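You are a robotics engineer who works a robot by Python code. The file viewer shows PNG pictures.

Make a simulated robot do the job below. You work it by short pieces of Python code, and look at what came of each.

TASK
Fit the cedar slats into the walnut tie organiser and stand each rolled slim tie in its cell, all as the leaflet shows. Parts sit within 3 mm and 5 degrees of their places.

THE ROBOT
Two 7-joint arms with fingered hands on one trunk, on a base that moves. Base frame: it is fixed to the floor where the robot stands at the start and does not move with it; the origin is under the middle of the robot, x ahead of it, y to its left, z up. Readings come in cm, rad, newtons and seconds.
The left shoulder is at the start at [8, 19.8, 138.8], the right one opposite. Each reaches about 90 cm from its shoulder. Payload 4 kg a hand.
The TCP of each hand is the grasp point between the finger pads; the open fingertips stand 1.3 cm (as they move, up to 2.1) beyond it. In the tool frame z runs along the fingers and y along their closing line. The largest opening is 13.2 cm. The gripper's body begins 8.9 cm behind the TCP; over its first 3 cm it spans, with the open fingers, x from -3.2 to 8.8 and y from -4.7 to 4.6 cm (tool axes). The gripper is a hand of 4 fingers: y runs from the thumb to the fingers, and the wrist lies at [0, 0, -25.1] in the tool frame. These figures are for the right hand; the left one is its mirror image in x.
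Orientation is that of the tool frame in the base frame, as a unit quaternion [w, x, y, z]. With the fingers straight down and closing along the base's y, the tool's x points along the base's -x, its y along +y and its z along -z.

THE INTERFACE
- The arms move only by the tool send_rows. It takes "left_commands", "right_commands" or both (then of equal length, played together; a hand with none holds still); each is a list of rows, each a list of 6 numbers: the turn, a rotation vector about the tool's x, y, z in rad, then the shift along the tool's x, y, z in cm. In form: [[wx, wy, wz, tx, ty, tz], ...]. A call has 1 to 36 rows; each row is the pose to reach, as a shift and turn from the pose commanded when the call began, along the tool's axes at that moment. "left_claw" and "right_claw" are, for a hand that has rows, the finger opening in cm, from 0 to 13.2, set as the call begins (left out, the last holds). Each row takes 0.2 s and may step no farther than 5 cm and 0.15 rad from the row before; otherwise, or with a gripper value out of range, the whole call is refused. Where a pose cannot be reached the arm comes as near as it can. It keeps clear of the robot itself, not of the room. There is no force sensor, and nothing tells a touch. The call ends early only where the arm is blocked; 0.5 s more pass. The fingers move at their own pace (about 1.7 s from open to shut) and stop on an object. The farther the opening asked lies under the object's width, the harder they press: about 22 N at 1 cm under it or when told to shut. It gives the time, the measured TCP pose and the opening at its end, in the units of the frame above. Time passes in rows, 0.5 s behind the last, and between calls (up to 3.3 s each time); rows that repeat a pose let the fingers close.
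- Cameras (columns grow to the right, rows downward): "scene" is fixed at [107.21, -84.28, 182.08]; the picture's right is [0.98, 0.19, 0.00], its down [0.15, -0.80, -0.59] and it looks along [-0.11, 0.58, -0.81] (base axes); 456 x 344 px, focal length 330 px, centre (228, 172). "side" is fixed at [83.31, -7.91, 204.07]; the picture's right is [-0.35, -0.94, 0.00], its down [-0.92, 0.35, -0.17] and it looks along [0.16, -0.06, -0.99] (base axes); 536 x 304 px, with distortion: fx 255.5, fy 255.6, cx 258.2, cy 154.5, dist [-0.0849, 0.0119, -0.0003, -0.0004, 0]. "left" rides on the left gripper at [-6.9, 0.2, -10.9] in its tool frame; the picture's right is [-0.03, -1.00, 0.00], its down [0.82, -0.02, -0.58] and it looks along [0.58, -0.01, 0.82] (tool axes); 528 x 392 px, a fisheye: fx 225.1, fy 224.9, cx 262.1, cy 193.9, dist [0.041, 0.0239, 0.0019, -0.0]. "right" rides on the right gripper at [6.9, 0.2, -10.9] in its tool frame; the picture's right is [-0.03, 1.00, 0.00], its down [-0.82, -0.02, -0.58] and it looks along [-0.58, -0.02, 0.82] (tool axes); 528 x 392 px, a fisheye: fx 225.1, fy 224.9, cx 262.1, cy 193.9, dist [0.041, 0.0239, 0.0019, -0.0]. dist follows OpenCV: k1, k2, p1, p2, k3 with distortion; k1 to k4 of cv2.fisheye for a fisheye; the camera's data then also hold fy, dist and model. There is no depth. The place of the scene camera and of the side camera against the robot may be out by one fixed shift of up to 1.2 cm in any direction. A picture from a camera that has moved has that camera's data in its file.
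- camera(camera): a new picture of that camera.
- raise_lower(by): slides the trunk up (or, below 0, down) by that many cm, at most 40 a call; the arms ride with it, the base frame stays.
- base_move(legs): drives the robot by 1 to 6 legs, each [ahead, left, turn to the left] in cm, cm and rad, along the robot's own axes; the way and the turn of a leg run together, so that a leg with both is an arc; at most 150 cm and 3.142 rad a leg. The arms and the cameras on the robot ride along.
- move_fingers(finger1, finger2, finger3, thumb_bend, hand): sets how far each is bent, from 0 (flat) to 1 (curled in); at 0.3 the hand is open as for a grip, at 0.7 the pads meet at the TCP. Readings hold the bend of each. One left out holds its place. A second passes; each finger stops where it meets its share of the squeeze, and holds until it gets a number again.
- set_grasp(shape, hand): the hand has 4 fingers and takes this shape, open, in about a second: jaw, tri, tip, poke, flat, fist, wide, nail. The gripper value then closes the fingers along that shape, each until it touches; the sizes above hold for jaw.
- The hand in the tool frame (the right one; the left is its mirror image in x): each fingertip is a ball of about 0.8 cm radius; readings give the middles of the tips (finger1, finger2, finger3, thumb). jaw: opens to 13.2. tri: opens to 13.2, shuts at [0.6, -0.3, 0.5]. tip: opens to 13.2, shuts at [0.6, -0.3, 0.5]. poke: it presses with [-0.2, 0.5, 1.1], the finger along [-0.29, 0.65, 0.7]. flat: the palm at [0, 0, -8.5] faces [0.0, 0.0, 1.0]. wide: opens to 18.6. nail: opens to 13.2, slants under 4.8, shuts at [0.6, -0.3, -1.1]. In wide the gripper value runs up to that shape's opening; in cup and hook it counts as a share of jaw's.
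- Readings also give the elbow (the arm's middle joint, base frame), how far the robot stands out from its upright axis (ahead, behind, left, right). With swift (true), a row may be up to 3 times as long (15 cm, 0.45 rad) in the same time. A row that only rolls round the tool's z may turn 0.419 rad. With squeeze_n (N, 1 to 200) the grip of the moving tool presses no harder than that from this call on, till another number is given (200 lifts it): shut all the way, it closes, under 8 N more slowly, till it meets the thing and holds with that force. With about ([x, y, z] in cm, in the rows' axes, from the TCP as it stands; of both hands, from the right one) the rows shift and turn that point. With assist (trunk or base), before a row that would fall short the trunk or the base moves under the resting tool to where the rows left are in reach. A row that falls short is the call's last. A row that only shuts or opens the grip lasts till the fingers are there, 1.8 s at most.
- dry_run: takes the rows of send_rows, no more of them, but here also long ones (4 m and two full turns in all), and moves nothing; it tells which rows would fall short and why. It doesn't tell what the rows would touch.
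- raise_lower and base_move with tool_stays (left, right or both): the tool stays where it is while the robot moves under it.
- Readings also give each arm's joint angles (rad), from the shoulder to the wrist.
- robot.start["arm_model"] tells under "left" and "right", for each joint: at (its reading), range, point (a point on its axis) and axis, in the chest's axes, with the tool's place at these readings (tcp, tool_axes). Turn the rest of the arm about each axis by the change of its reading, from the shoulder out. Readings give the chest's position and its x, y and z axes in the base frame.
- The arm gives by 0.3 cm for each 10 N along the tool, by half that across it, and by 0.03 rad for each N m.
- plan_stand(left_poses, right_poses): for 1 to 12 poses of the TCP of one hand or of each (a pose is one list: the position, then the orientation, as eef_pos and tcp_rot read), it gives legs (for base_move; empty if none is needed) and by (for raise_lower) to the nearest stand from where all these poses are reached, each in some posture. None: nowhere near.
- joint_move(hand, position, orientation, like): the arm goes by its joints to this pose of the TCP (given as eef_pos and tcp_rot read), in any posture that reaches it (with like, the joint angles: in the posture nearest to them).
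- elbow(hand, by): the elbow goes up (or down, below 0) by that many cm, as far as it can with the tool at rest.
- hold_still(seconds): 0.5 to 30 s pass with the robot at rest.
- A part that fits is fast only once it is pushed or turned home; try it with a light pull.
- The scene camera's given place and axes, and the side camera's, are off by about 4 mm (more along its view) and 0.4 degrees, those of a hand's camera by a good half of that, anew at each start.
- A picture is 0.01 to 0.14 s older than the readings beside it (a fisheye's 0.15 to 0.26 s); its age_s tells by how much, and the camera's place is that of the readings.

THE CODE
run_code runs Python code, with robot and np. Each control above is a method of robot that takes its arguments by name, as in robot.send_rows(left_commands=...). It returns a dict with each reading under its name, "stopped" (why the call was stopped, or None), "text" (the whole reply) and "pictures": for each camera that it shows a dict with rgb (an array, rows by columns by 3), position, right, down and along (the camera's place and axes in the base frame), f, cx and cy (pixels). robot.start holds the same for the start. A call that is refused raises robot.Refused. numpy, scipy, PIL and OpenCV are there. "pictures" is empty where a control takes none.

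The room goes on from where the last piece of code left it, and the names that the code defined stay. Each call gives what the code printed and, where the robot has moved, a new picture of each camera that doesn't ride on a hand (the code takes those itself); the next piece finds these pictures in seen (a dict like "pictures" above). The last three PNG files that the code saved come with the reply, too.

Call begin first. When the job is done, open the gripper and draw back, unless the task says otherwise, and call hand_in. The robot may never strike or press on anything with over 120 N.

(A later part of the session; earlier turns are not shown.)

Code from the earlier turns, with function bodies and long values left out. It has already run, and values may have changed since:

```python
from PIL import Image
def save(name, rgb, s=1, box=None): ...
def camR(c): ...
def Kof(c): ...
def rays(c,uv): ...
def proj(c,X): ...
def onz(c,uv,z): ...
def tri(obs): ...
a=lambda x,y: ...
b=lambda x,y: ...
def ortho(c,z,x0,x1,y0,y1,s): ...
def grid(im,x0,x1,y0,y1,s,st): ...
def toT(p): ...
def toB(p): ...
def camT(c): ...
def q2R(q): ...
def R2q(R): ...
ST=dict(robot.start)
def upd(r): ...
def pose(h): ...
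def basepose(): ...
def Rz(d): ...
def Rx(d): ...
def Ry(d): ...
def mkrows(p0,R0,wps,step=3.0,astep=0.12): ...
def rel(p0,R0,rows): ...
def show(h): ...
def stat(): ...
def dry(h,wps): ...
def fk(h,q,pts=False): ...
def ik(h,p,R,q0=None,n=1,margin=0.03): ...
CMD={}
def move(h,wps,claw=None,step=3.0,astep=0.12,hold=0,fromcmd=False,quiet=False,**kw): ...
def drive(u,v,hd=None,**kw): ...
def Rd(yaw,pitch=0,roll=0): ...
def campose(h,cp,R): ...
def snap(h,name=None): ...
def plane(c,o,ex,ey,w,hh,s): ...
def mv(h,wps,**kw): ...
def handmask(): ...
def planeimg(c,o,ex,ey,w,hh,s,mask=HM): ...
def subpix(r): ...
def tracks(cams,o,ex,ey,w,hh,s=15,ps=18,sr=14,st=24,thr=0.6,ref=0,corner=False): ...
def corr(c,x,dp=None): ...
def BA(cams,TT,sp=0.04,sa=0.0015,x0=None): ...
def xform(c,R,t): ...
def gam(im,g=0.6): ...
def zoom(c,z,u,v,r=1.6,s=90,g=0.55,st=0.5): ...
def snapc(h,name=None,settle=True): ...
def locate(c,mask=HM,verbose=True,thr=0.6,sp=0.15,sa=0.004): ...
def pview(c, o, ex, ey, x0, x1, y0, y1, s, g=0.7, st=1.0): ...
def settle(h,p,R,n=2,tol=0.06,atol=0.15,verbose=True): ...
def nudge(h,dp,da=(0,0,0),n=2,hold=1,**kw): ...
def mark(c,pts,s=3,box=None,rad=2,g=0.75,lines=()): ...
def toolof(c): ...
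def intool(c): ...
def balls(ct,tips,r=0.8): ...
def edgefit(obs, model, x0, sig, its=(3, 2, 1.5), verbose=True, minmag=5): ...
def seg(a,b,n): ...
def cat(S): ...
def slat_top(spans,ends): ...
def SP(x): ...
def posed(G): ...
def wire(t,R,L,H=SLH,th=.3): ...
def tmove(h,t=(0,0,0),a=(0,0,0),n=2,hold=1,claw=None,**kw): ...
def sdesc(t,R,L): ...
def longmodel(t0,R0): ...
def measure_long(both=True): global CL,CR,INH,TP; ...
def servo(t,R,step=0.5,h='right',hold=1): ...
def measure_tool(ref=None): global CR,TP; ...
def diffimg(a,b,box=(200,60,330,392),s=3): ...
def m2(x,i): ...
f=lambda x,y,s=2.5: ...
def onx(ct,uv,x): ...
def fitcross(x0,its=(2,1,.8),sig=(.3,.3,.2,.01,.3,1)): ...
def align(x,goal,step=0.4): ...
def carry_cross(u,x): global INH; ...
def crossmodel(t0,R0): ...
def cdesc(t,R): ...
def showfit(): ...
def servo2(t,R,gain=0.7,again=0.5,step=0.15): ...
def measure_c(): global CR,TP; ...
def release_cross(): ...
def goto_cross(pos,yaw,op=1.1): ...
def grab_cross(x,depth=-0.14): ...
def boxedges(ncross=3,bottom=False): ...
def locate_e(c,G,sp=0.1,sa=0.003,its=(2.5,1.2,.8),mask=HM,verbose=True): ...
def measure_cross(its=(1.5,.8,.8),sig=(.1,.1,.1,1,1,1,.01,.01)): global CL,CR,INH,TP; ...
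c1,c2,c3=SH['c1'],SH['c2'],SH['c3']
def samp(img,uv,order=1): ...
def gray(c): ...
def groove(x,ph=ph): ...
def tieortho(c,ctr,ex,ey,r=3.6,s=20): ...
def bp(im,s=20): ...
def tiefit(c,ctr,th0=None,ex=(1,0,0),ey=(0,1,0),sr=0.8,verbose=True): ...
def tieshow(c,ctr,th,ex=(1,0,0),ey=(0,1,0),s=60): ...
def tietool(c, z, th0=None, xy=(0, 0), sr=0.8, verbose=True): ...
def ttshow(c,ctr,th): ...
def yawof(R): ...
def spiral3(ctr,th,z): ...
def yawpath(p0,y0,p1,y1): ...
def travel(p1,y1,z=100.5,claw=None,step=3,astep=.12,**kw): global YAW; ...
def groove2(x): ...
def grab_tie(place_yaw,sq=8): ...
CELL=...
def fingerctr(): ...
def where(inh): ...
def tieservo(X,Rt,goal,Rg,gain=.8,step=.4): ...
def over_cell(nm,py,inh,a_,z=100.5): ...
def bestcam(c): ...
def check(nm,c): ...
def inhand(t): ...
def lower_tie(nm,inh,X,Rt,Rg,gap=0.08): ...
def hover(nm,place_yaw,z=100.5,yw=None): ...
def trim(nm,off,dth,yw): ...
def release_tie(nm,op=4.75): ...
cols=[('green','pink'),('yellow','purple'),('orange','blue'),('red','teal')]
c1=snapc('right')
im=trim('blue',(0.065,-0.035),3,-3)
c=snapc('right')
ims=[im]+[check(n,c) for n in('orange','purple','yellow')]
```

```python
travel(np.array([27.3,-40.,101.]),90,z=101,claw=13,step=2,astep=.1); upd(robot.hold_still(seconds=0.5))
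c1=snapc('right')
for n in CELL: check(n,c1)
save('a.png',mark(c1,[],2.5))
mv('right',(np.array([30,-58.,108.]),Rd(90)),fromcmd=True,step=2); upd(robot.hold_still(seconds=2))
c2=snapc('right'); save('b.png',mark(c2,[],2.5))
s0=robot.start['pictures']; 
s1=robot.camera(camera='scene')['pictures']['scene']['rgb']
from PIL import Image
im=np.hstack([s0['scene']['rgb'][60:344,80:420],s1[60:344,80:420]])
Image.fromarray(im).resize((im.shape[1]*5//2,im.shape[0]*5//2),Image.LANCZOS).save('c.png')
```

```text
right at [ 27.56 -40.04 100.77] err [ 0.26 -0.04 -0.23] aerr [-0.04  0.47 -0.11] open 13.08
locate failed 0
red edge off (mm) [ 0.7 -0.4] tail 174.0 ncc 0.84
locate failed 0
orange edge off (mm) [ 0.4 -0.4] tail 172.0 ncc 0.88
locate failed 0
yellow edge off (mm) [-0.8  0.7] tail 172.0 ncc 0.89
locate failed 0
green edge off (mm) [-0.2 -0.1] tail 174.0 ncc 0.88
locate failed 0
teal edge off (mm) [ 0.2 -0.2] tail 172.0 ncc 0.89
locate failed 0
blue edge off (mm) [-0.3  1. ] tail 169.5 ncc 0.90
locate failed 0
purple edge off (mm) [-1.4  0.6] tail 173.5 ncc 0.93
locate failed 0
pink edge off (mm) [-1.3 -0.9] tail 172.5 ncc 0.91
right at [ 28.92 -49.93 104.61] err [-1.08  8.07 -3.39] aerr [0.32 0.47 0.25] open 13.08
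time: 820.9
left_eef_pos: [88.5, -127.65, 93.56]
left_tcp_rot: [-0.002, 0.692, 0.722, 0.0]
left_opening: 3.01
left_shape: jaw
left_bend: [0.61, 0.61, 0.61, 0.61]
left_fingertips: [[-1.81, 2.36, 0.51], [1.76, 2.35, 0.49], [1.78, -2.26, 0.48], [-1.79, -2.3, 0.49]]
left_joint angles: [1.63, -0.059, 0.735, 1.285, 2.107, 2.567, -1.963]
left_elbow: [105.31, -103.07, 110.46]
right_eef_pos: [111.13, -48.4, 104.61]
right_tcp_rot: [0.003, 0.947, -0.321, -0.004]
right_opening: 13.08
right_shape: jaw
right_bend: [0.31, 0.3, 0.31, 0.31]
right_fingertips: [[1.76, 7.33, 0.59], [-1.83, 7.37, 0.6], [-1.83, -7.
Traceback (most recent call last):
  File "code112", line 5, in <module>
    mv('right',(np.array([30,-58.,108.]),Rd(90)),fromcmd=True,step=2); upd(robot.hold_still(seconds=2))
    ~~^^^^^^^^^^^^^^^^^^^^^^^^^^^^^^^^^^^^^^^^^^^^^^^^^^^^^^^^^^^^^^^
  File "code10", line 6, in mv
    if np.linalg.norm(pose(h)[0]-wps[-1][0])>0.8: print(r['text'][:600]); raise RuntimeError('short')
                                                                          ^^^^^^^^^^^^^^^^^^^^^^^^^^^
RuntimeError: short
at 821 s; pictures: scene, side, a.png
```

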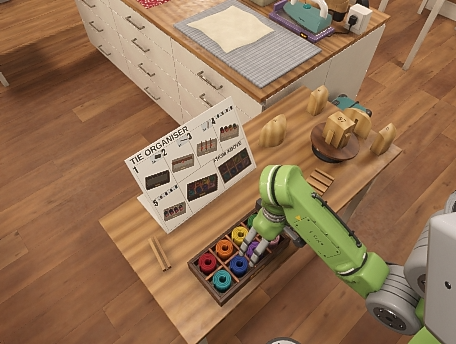

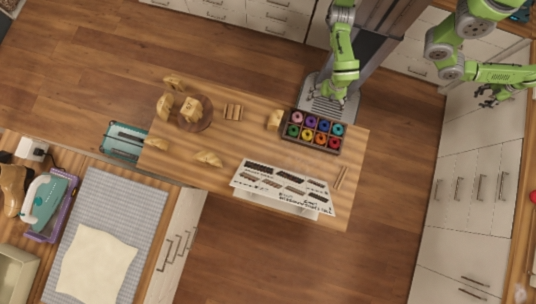

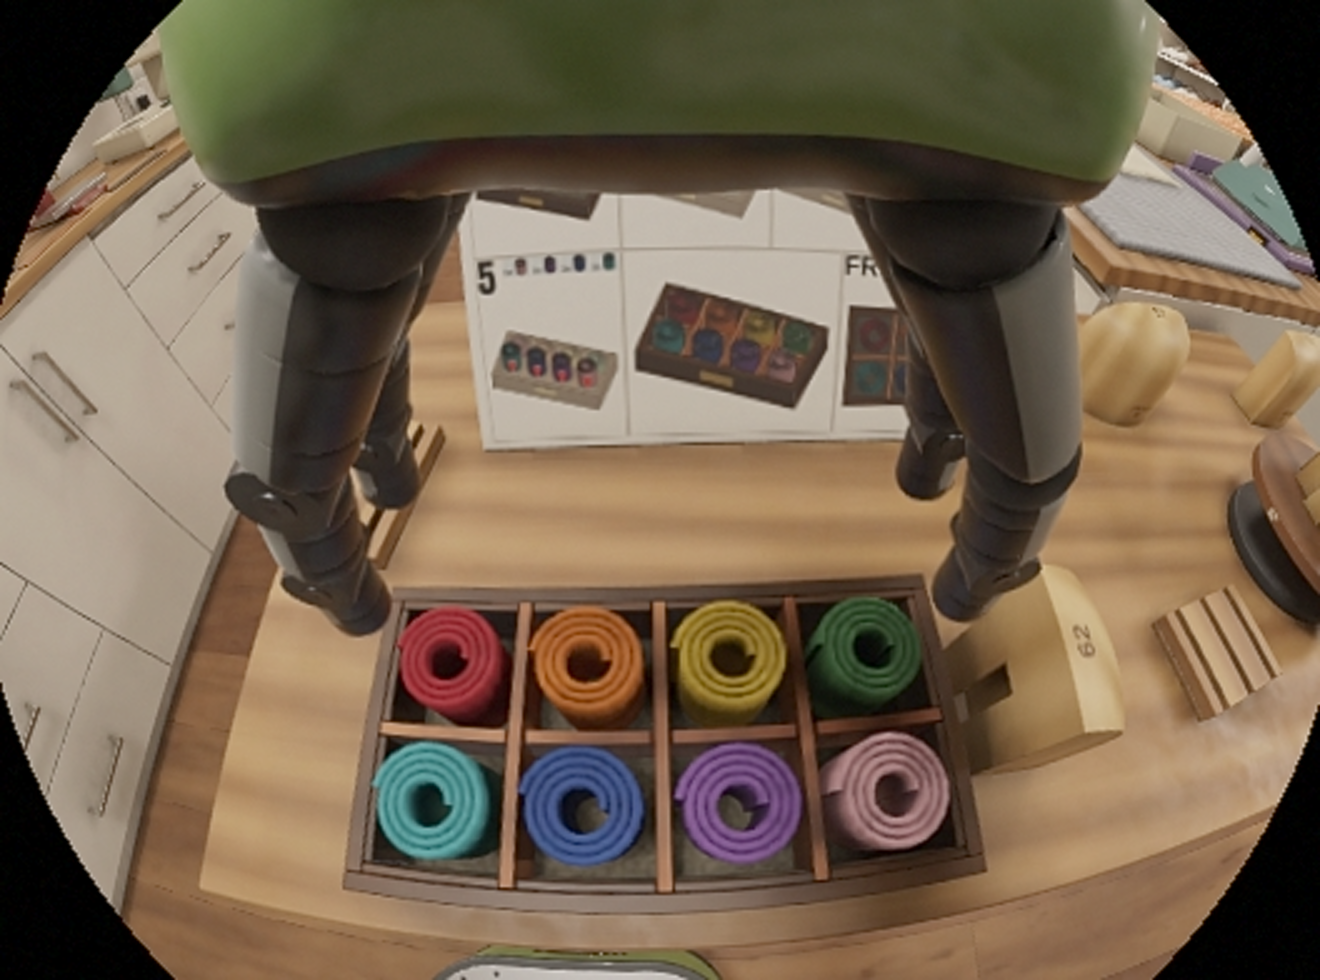

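```python
print(ST['stopped']); print(ST['text'][600:]); print(ST['right_joint angles'])
upd(robot.raise_lower(by=8)); CMD.clear(); print(ST['stopped'],pose('right')[0],pose('left')[0])
upd(robot.hold_still(seconds=2))
c2=snapc('right'); save('b.png',mark(c2,[],2.5))
s0=robot.start['pictures']; 
s1=robot.camera(camera='scene')['pictures']['scene']['rgb']
from PIL import Image
im=np.hstack([s0['scene']['rgb'][60:344,80:420],s1[60:344,80:420]])
Image.fromarray(im).resize((im.shape[1]*5//2,im.shape[0]*5//2),Image.LANCZOS).save('c.png')
```

```text
None
28, 0.56], [1.78, -7.3, 0.6]]
right_joint angles: [-0.162, -0.962, 1.679, 1.354, 1.836, 2.878, 0.417]
right_elbow: [136.44, -61.79, 118.13]
right hand out of reach, approached as far as the arm can: row 6 (row 6: joint 3, 6 at its end (1 is at the shoulder); short by 1.1 cm and 0.0 rad)
right joints allow a turn about the tool's z of: [2.443, -3.491]
trunk travel left (down, up): [-79.4, 4.6]
robot x, y, heading: [130.95, -82.48, 2.479]
stands out: [42.0, 27.5, 69.5, 27.9]
chest position: [130.62, -82.4, 138.22]
chest axes: [[-0.7902, 0.6128, -0.0002], [-0.6128, -0.7902, -0.0011], [-0.0008, -0.0007, 1.0]]
[-0.162, -0.962, 1.679, 1.354, 1.836, 2.878, 0.417]
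None [ 29.02 -49.88 109.05] [-47.58 -80.44  98.16]
at 824 s; pictures: scene, side, b.png, c.png
```

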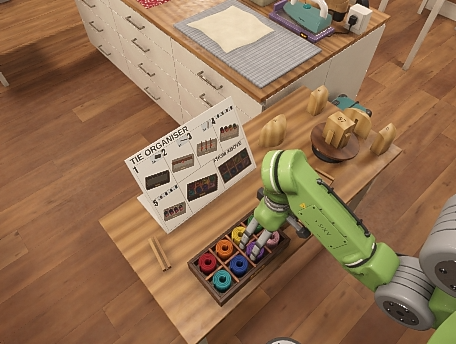

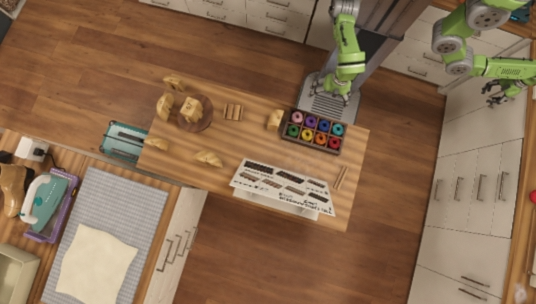

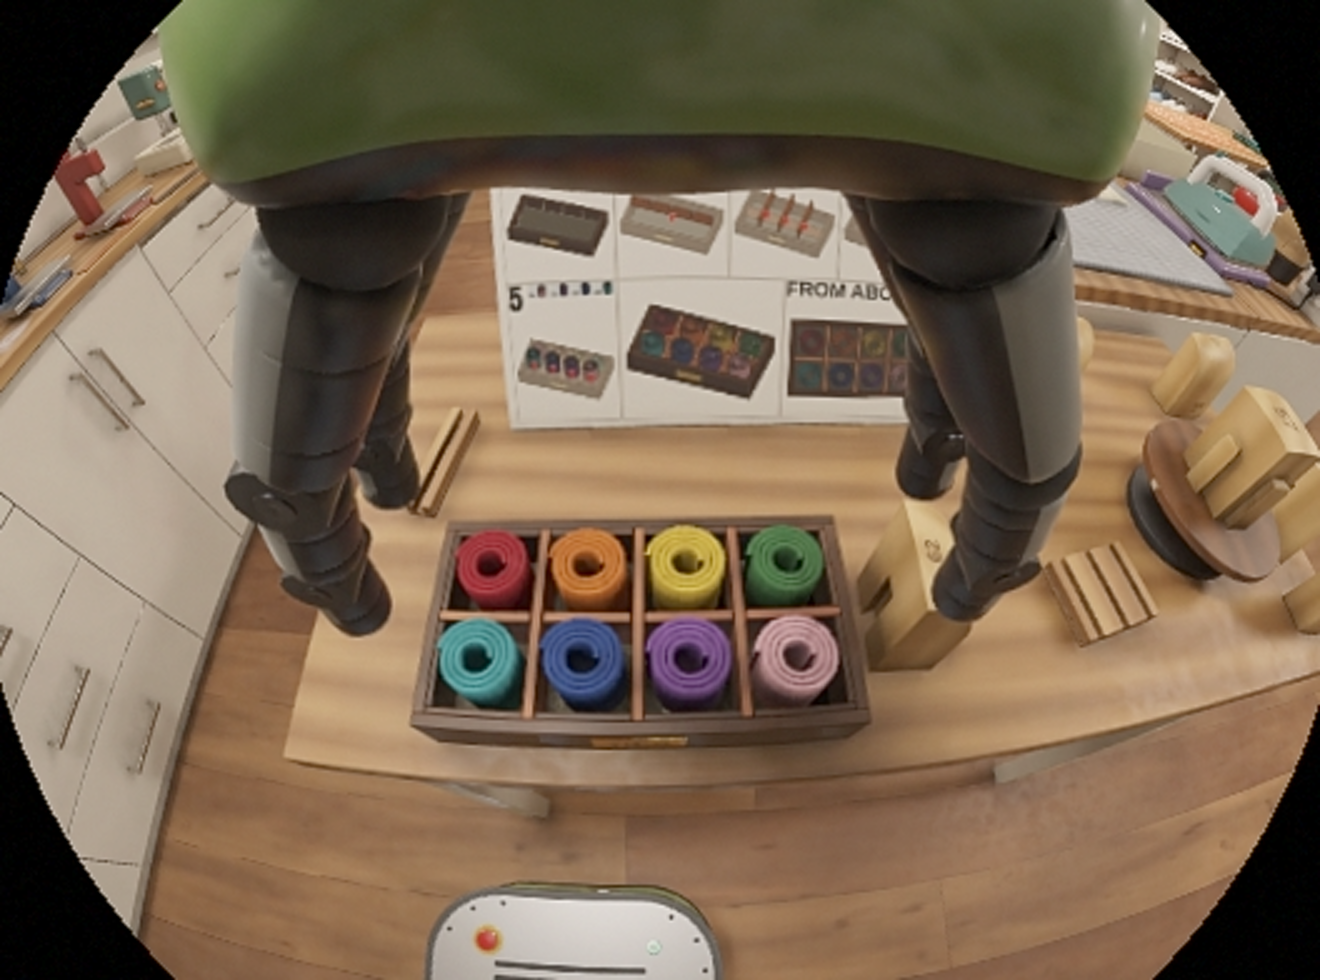

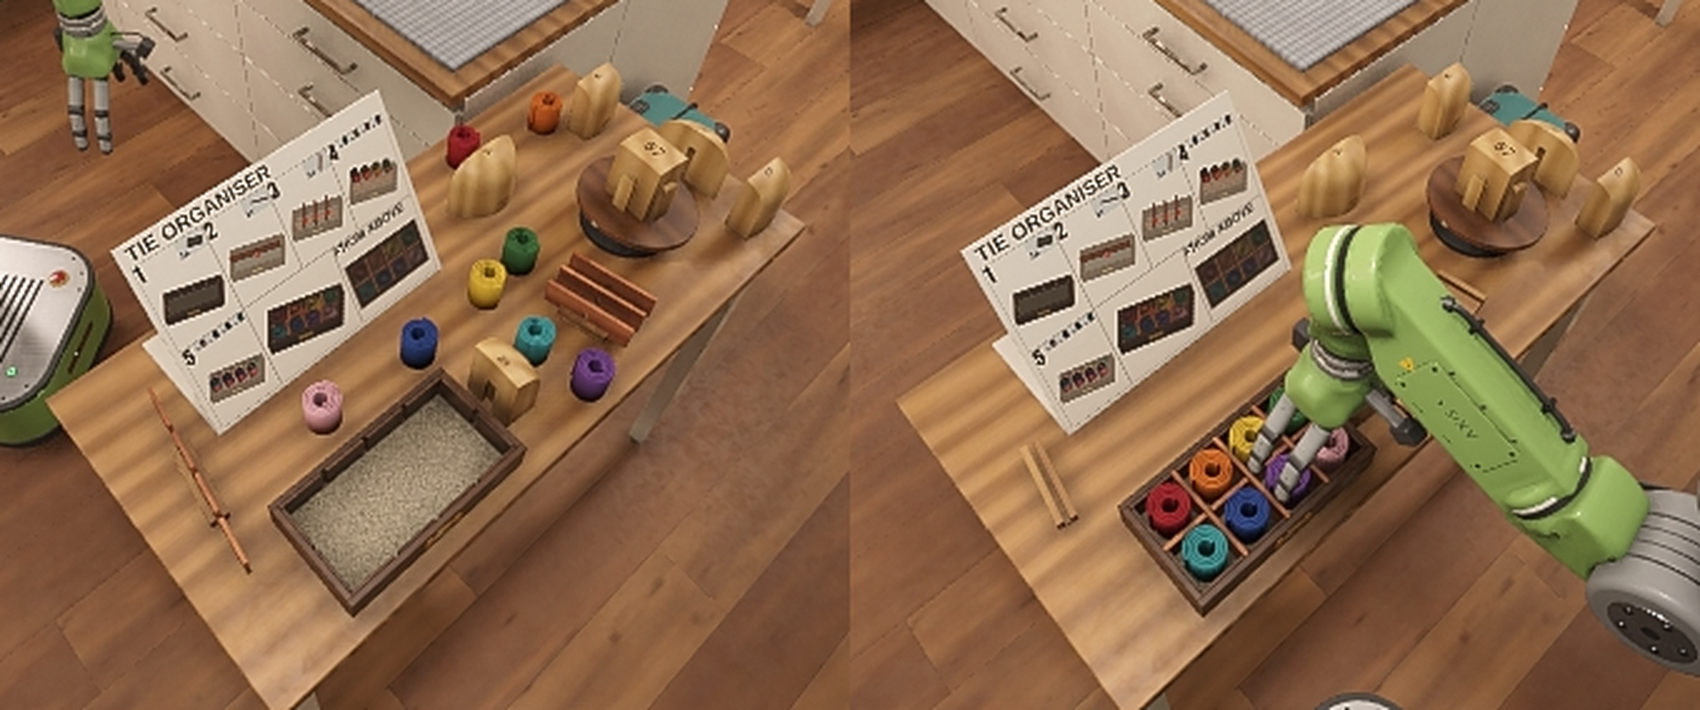

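Request:
hand_in()

```text
Handed in.
```

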